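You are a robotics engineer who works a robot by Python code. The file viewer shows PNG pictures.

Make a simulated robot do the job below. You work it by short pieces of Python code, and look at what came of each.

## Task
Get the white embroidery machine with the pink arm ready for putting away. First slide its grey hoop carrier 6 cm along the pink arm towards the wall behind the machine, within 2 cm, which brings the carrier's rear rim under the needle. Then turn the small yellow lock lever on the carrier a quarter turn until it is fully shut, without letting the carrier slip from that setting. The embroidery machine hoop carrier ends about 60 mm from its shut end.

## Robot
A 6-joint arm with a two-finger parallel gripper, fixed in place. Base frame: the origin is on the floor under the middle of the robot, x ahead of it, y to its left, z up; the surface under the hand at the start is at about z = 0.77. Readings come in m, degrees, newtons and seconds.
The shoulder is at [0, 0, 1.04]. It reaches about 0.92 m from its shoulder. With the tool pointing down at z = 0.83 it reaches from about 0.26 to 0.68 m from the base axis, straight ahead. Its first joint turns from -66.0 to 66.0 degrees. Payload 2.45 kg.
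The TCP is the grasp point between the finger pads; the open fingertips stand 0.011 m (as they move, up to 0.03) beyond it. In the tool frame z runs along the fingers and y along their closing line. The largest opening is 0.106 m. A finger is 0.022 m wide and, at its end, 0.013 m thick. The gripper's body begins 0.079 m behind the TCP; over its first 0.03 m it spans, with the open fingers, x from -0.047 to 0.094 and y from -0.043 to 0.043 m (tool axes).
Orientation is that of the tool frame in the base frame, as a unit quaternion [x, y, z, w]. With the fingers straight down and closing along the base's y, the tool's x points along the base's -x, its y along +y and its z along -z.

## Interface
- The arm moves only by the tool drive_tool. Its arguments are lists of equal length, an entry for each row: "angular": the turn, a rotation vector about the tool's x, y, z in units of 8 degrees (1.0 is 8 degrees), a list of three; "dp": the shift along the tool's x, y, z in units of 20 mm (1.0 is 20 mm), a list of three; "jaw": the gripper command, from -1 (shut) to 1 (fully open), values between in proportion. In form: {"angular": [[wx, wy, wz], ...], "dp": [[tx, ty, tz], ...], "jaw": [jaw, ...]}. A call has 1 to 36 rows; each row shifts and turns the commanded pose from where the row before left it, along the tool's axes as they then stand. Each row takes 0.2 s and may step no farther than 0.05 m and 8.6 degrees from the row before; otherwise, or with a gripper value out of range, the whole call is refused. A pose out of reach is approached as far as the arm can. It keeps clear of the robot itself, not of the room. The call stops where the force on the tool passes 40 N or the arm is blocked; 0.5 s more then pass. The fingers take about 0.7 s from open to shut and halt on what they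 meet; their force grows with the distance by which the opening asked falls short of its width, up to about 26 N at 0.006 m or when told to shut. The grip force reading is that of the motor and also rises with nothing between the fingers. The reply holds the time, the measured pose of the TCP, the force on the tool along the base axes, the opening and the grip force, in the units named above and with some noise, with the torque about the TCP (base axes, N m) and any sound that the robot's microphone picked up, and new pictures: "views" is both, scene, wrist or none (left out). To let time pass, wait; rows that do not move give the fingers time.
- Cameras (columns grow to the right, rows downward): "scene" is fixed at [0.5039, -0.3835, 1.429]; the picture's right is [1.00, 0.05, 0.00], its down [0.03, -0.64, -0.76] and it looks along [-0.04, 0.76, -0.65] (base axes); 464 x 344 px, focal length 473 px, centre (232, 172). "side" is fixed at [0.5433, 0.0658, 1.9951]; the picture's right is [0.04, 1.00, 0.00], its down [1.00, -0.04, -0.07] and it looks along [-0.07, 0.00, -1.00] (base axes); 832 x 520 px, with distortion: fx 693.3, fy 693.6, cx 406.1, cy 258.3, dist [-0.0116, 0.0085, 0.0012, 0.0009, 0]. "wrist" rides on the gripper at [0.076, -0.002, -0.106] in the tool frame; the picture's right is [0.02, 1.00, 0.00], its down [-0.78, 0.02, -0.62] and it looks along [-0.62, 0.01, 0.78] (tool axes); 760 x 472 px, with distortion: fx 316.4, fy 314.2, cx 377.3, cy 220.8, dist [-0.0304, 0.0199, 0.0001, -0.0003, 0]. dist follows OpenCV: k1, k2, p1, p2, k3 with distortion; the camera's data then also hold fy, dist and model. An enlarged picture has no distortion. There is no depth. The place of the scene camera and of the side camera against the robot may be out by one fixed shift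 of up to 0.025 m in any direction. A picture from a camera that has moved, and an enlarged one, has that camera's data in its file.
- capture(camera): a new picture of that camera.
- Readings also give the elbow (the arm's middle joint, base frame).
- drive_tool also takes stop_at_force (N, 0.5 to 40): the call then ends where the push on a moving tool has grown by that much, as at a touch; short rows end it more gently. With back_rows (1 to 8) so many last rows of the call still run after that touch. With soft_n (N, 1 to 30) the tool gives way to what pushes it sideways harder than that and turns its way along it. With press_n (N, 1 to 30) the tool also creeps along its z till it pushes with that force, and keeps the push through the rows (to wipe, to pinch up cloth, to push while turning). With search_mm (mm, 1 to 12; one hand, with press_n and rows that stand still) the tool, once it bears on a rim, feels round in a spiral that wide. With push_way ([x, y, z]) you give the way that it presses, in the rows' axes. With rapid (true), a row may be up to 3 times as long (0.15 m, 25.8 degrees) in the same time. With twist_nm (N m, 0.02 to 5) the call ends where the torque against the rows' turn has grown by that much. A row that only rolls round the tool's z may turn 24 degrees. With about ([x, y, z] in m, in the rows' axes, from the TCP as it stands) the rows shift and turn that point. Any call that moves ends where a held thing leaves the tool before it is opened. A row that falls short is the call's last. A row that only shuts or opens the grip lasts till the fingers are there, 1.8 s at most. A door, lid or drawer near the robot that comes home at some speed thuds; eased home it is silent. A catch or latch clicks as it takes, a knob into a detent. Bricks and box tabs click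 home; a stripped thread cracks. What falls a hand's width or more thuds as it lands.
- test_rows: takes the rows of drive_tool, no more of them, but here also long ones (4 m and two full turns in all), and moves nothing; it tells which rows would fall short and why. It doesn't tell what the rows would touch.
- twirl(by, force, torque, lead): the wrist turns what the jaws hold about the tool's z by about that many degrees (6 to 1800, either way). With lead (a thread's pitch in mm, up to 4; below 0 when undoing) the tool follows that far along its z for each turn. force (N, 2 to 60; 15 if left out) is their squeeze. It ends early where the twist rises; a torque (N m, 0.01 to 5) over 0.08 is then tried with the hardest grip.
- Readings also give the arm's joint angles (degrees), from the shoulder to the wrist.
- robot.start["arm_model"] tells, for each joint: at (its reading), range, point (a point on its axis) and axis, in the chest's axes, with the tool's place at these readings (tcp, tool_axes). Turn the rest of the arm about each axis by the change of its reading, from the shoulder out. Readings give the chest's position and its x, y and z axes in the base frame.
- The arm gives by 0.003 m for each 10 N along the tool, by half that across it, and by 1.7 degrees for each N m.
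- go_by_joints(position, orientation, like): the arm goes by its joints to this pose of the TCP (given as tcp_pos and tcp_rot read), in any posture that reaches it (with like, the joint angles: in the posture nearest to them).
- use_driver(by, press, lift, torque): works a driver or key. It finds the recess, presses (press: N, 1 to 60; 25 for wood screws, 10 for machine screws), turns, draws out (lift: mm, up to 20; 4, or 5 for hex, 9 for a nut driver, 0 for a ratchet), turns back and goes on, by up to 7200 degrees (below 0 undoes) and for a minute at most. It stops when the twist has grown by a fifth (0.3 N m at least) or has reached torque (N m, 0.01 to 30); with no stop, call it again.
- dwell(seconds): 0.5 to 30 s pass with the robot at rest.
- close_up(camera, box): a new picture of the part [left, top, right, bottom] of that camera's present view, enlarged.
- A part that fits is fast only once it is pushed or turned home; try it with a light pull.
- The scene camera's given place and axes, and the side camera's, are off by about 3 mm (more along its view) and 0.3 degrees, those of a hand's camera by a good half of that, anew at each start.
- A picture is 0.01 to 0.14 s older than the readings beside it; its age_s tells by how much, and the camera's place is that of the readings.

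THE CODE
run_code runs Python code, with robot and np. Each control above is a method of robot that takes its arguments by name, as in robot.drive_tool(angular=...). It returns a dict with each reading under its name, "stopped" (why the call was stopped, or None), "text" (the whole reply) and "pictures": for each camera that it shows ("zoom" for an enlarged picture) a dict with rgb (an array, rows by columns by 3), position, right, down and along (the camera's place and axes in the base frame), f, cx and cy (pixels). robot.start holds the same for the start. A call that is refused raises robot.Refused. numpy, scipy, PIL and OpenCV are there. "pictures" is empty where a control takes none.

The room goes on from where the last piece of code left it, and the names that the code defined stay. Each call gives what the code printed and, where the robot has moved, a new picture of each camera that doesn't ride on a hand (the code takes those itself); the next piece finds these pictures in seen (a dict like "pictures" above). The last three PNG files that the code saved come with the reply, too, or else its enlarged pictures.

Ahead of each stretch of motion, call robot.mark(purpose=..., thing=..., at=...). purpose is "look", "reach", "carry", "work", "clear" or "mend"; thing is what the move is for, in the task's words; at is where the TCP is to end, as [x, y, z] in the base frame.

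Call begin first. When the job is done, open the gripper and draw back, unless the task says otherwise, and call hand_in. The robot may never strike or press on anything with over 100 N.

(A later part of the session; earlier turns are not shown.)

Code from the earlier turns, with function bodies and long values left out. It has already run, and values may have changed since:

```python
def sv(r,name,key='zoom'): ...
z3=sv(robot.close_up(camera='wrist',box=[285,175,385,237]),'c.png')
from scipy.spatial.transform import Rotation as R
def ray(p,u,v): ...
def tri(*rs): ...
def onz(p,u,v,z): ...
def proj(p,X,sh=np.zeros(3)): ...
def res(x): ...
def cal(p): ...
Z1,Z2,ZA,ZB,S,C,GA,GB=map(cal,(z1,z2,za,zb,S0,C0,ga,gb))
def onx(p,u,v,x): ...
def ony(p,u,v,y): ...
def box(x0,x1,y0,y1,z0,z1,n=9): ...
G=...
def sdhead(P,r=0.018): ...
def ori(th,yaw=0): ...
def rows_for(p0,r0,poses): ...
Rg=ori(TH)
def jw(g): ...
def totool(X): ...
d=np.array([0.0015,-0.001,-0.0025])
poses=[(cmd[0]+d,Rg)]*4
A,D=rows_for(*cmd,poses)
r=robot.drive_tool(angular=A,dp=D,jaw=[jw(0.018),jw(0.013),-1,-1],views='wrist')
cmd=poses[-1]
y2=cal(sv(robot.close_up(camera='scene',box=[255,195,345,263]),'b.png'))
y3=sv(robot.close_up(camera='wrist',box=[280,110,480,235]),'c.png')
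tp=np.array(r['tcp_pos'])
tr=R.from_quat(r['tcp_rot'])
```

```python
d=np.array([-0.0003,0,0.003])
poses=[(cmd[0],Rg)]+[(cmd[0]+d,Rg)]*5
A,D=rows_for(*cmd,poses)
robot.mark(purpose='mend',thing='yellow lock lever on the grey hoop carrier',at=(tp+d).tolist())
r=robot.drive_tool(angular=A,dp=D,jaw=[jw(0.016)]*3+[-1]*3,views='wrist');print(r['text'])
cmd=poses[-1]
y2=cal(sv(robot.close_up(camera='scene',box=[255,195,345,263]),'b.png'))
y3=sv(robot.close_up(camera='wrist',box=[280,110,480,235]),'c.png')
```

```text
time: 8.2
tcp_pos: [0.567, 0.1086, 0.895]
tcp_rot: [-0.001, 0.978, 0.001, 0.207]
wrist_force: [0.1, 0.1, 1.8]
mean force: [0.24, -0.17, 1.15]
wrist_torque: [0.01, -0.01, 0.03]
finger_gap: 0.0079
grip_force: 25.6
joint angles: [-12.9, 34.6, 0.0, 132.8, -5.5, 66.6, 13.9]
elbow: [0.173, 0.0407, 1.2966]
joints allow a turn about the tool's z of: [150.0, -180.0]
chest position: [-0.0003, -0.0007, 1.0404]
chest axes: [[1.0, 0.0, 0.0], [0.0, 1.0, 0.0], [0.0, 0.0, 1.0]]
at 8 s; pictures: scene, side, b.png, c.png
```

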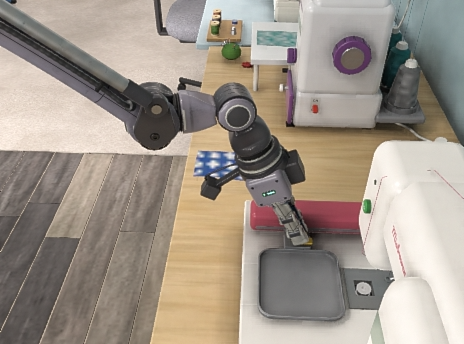

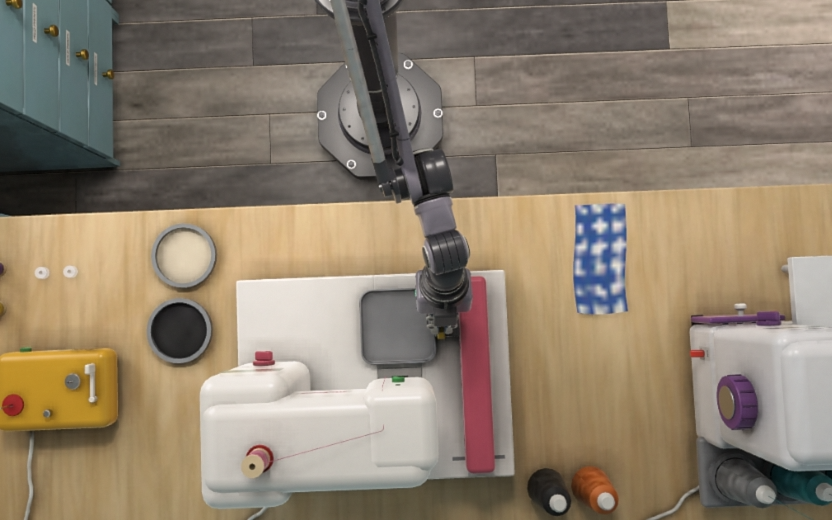

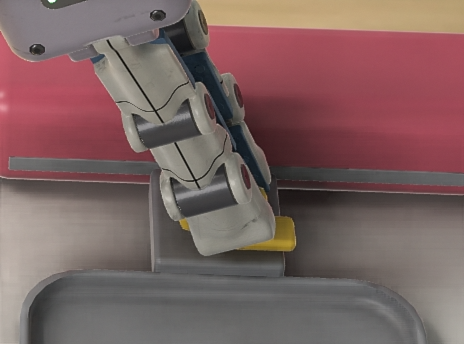

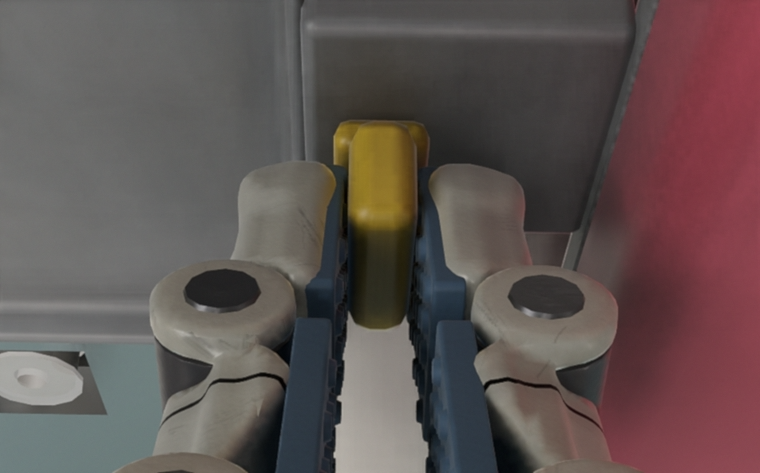

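```python
tp=np.array(r['tcp_pos']);tp_grip=tp.copy();y3_grip=y3
d=np.array([0.0605,0,0])
N=14
ss=[(lambda t:t*t*(3-2*t))(i/N) for i in range(1,N+1)]
poses=[(cmd[0]+d*s_,Rg) for s_ in ss]
A,D=rows_for(*cmd,poses)
robot.mark(purpose='work',thing='grey hoop carrier',at=(tp+d).tolist())
r=robot.drive_tool(angular=A,dp=D,jaw=[-1]*N,stop_at_force=15,views='wrist');print(r['text'],r['stopped'])
cmd=poses[-1]
w2=sv(r,'a.png','wrist')
y2=cal(sv(robot.close_up(camera='scene',box=[240,190,400,330]),'b.png'))
y3=sv(robot.close_up(camera='wrist',box=[280,110,480,235]),'c.png')
```

```text
time: 11.6
tcp_pos: [0.6288, 0.1107, 0.8951]
tcp_rot: [0.0, 0.978, 0.001, 0.207]
wrist_force: [0.2, -1.1, 2.7]
wrist_torque: [0.0, 0.04, 0.04]
finger_gap: 0.0079
grip_force: 25.5
joint angles: [-11.5, 43.1, 0.0, 125.4, -4.9, 66.5, 12.5]
elbow: [0.2097, 0.0433, 1.2661]
joints allow a turn about the tool's z of: [160.0, -180.0]
chest position: [-0.0004, -0.0007, 1.0404]
chest axes: [[1.0, 0.0, 0.0001], [0.0, 1.0, 0.0], [-0.0001, 0.0, 1.0]] None
at 12 s; pictures: scene, side, a.png, b.png, c.png
```

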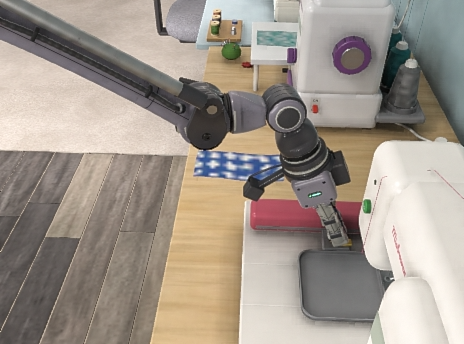

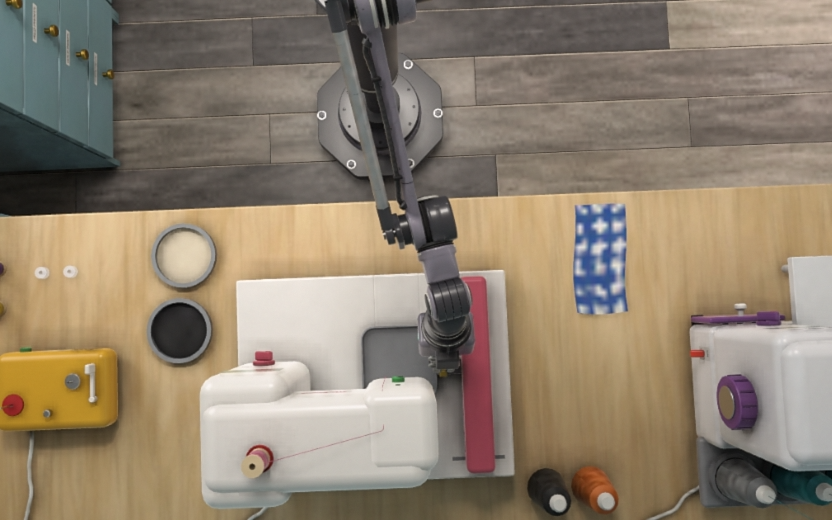

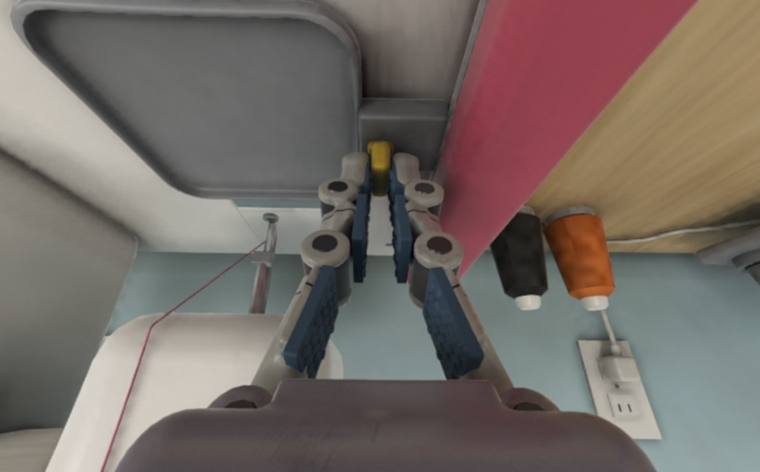

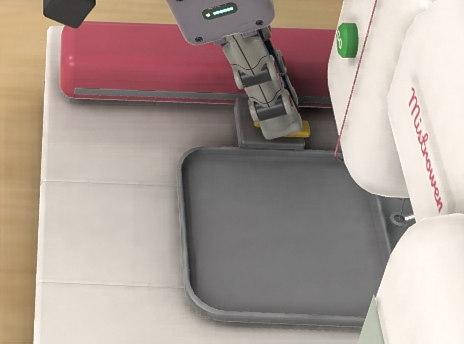

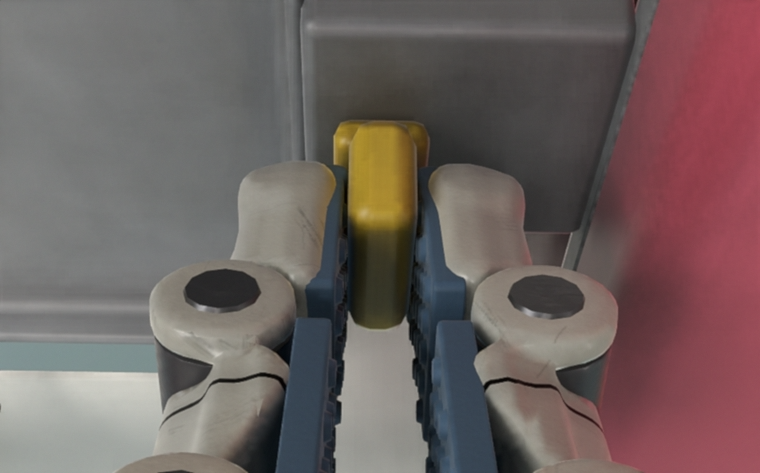

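```python
print('hoop front rim',onz(cal(seen['side']),397,327.5,0.85))
tp=np.array(r['tcp_pos'])
off=np.array([0.0085,0,0]);piv=cmd[0]+off;base=cmd[0].copy();tp_s=tp.copy()
def turnpose(a):
    Rz=R.from_euler('z',a,degrees=True);return (piv-Rz.apply(off),Rz*Rg)
angs=[-1.5,-4,-7,-11,-16,-21,-26,-31,-36,-40]
poses=[turnpose(a) for a in angs]
A,D=rows_for(*cmd,poses)
robot.mark(purpose='work',thing='yellow lock lever',at=(tp_s+turnpose(-90)[0]-base).tolist())
r=robot.drive_tool(angular=A,dp=D,jaw=[-1]*len(A),twist_nm=0.35,stop_at_force=15,views='wrist');print(r['text'],r['stopped'])
def yaw(r): return (R.from_quat(r['tcp_rot'])*Rg.inv()).as_euler('zyx',degrees=True)
print(yaw(r))
cmd=poses[-1]
y2=cal(sv(robot.close_up(camera='scene',box=[295,195,385,263]),'b.png'))
y3=sv(robot.close_up(camera='wrist',box=[280,110,480,235]),'c.png')
```

```text
hoop front rim [0.5777 0.0409 0.85  ]
time: 14.0
tcp_pos: [0.631, 0.1144, 0.8941]
tcp_rot: [0.337, 0.918, -0.071, 0.195]
wrist_force: [0.9, 0.4, 3.5]
wrist_torque: [0.0, 0.02, -0.01]
finger_gap: 0.0079
grip_force: 25.7
joint angles: [-17.3, 49.1, 0.0, 119.8, -20.5, 77.3, 59.8]
elbow: [0.2245, 0.0727, 1.2423]
joints allow a turn about the tool's z of: [110.0, -230.0]
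chest position: [-0.0003, -0.0007, 1.0404]
chest axes: [[1.0, 0.0, 0.0], [0.0, 1.0, 0.0], [0.0, 0.0, 1.0]] None
[-40.3035  -0.011    0.0714]
at 14 s; pictures: scene, side, b.png, c.png
```

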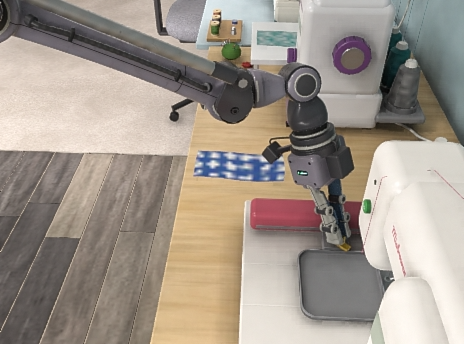

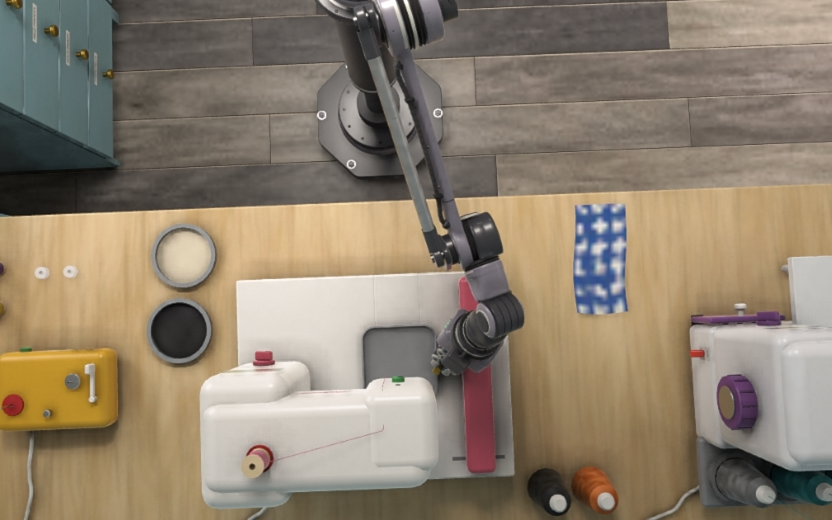

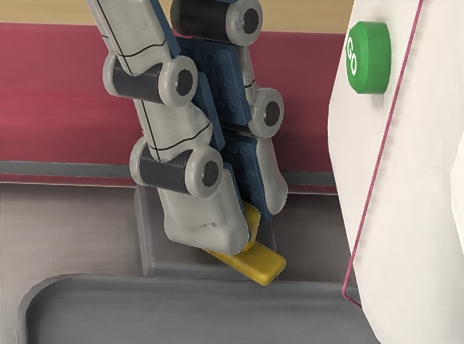

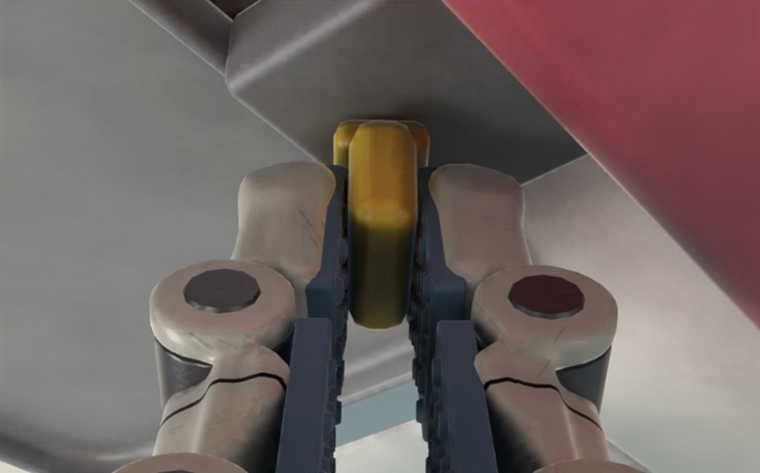

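```python
angs=[-43,-48,-54,-60,-66,-72,-77,-81,-84,-86.5,-88.5,-90,-91,-92]
poses=[turnpose(a) for a in angs]
A,D=rows_for(*cmd,poses)
print(robot.test_rows(angular=A,dp=D,jaw=[-1]*len(A))['text'])
robot.mark(purpose='work',thing='yellow lock lever',at=(tp_s+turnpose(-91)[0]-base).tolist())
r=robot.drive_tool(angular=A,dp=D,jaw=[-1]*len(A),twist_nm=0.3,stop_at_force=15,views='wrist');print(r['text'],r['stopped'])
print(yaw(r))
cmd=poses[-1]
y1=cal(sv(robot.close_up(camera='side',box=[400,340,490,396]),'a.png'))
y2=cal(sv(robot.close_up(camera='scene',box=[295,205,385,273]),'b.png'))
y3=sv(robot.close_up(camera='wrist',box=[280,110,480,235]),'c.png')
```

```text
every row is in reach
time: 17.5
tcp_pos: [0.6353, 0.1174, 0.8938]
tcp_rot: [0.694, 0.689, -0.152, 0.145]
wrist_force: [-0.7, 0.6, 0.2]
wrist_torque: [-0.03, 0.04, 0.1]
finger_gap: 0.0079
grip_force: 25.8
joint angles: [-18.3, 68.3, 0.0, 101.0, -22.9, 98.0, 107.1]
elbow: [0.2764, 0.0888, 1.1543]
joints allow a turn about the tool's z of: [60.0, -280.0]
chest position: [-0.0003, -0.0007, 1.0404]
chest axes: [[1.0, 0.0, 0.0], [0.0, 1.0, 0.0], [0.0, 0.0, 1.0]]
stopped in row 14: the torque grew by the amount asked; the commanded pose is now the measured one stopped in row 14: the torque grew by the amount asked; the commanded pose is now the measured one
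[-90.5131   0.4715  -0.2383]
at 17 s; pictures: scene, side, a.png, b.png, c.png
```

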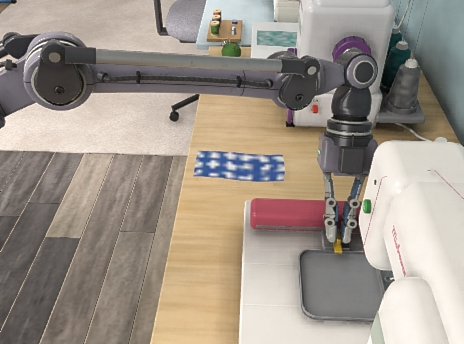

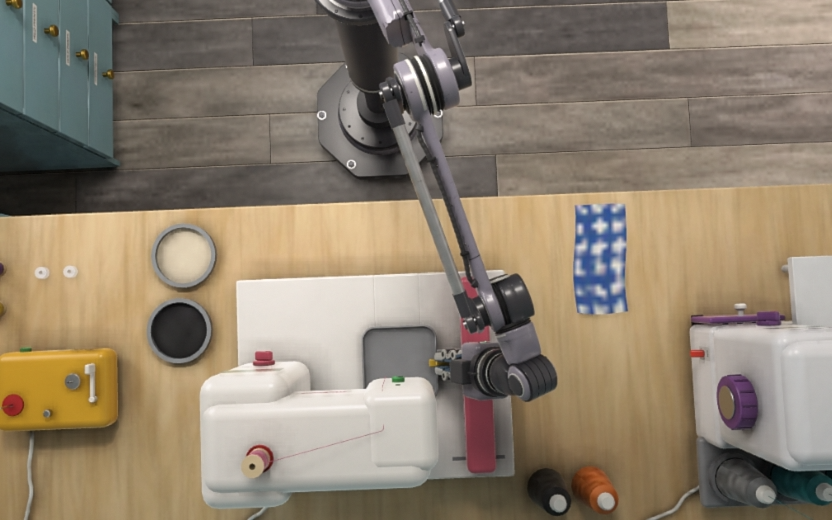

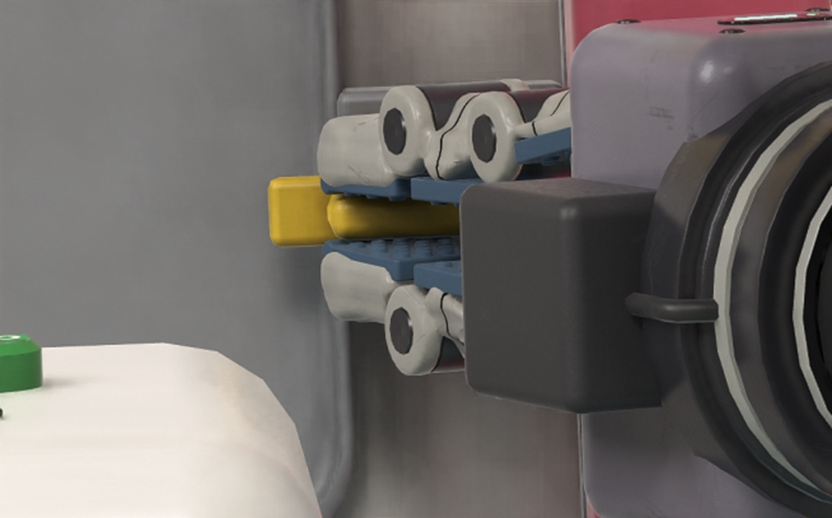

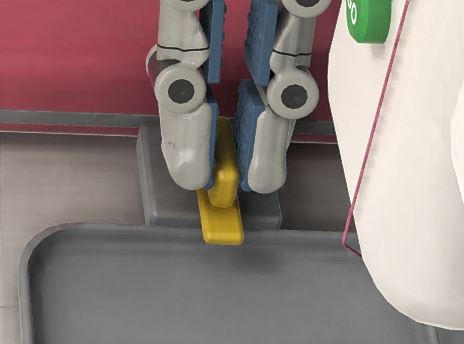

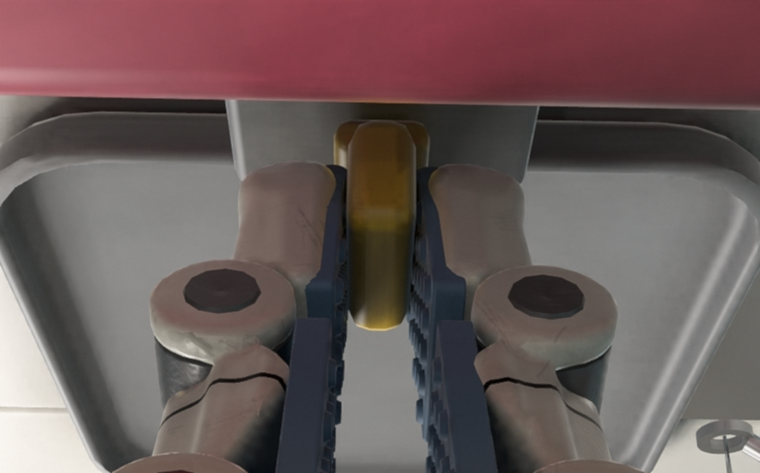

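```python
tp=np.array(r['tcp_pos']);tr=R.from_quat(r['tcp_rot'])
c1=tp-tr.apply([0,0,0.09]);end=tp-tr.apply([0,0,0.13])+np.array([-0.08,0,0])
poses=[(tp,tr)];J=[jw(0.024)];N=10
for i in range(1,N+1):
    t=i/N;s_=t*t*(3-2*t)
    poses.append(((1-s_)**2*tp+2*s_*(1-s_)*c1+s_*s_*end,tr));J.append(jw(0.024+(0.106-0.024)*np.clip((i-4)/5,0,1)))
print([round(sdhead(p+q.apply(G)).min(),3) for p,q in poses])
A,D=rows_for(tp,tr,poses)
t_=robot.test_rows(angular=A,dp=D,jaw=J)['text'];print(t_)
if 'every row' in t_:
    robot.mark(purpose='clear',thing='yellow lock lever',at=end.tolist())
    r=robot.drive_tool(angular=A,dp=D,jaw=J);print(r['text'])
y1=cal(sv(robot.close_up(camera='side',box=[350,260,520,400]),'a.png'))
y2=cal(sv(robot.close_up(camera='scene',box=[240,190,400,330]),'b.png'))
y4=cal(sv(robot.close_up(camera='side',box=[405,338,485,388]),'c.png'))
```

```text
[np.float64(0.017), np.float64(0.019), np.float64(0.024), np.float64(0.032), np.float64(0.042), np.float64(0.051), np.float64(0.059), np.float64(0.068), np.float64(0.078), np.float64(0.086), np.float64(0.089)]
every row is in reach
time: 20.4
tcp_pos: [0.5572, 0.172, 1.013]
tcp_rot: [0.694, 0.689, -0.151, 0.145]
wrist_force: [-0.2, -0.2, -0.4]
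wrist_torque: [-0.02, 0.02, 0.02]
finger_gap: 0.1055
grip_force: 0.1
joint angles: [-25.3, 47.9, 0.0, 95.9, -21.8, 100.4, 113.7]
elbow: [0.2096, 0.0996, 1.249]
joints allow a turn about the tool's z of: [50.0, -280.0]
chest position: [-0.0003, -0.0007, 1.0404]
chest axes: [[1.0, 0.0, 0.0], [0.0, 1.0, 0.0], [0.0, 0.0, 1.0]]
at 20 s; pictures: scene, side, a.png, b.png, c.png
```

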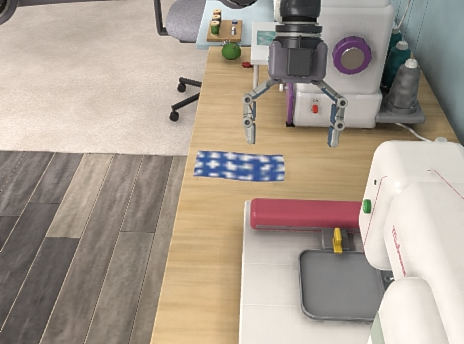

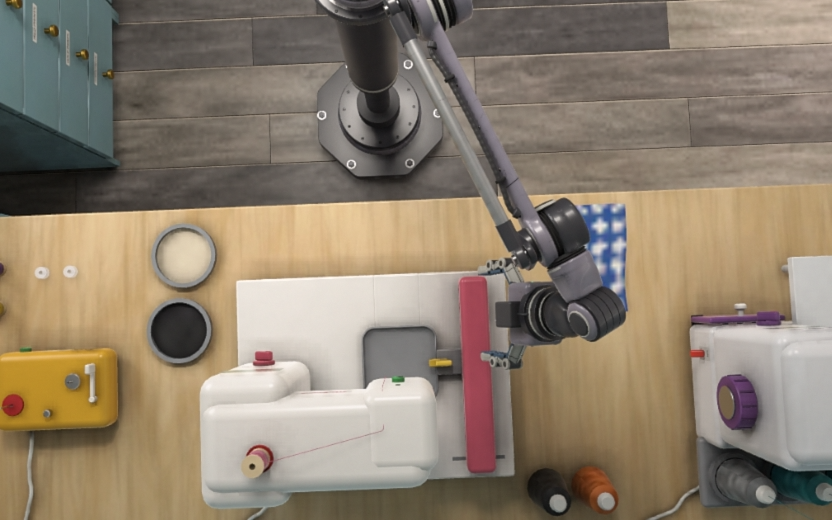

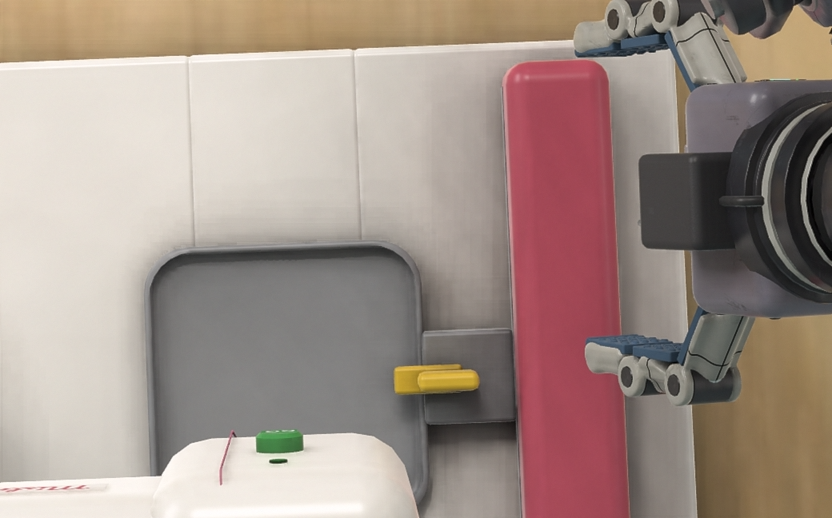

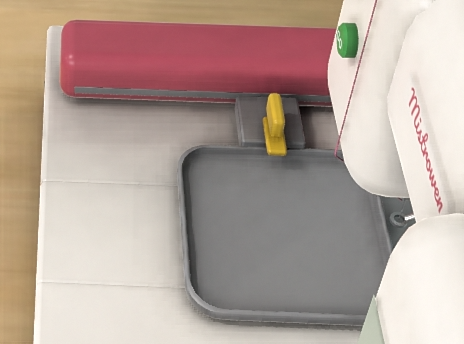

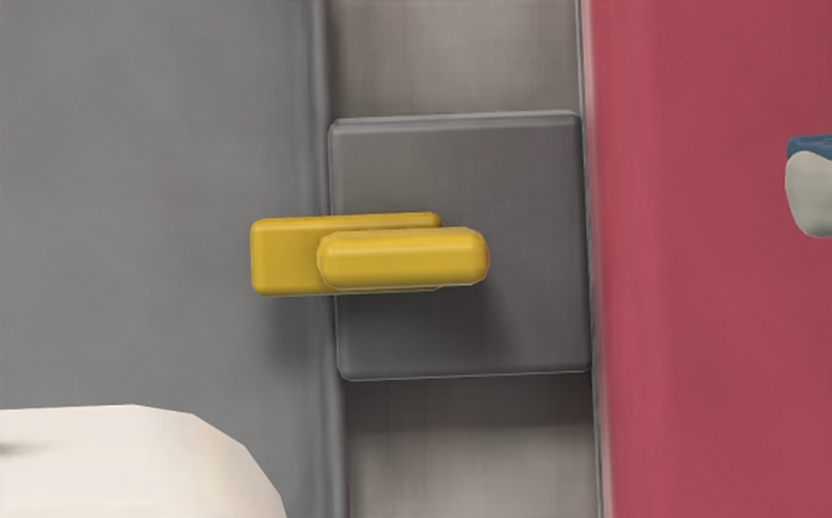

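```python
print('travel',onz(y4,340,381,0.855)-onz(Z1,313,381,0.855))
a=onz(y4,258,219,0.862)-onz(y4,432,212,0.862);b=onz(Z1,341,392,0.862)-onz(Z1,335,218,0.862)
print('turn',np.degrees(np.arctan2(a[1],a[0])-np.arctan2(b[1],b[0])))
```

```text
travel [0.0611 0.0014 0.    ]
turn -89.52176411244295
at 20 s; pictures: none, as the robot has not moved
```

Request:
hand_in()

```text
Handed in.
```

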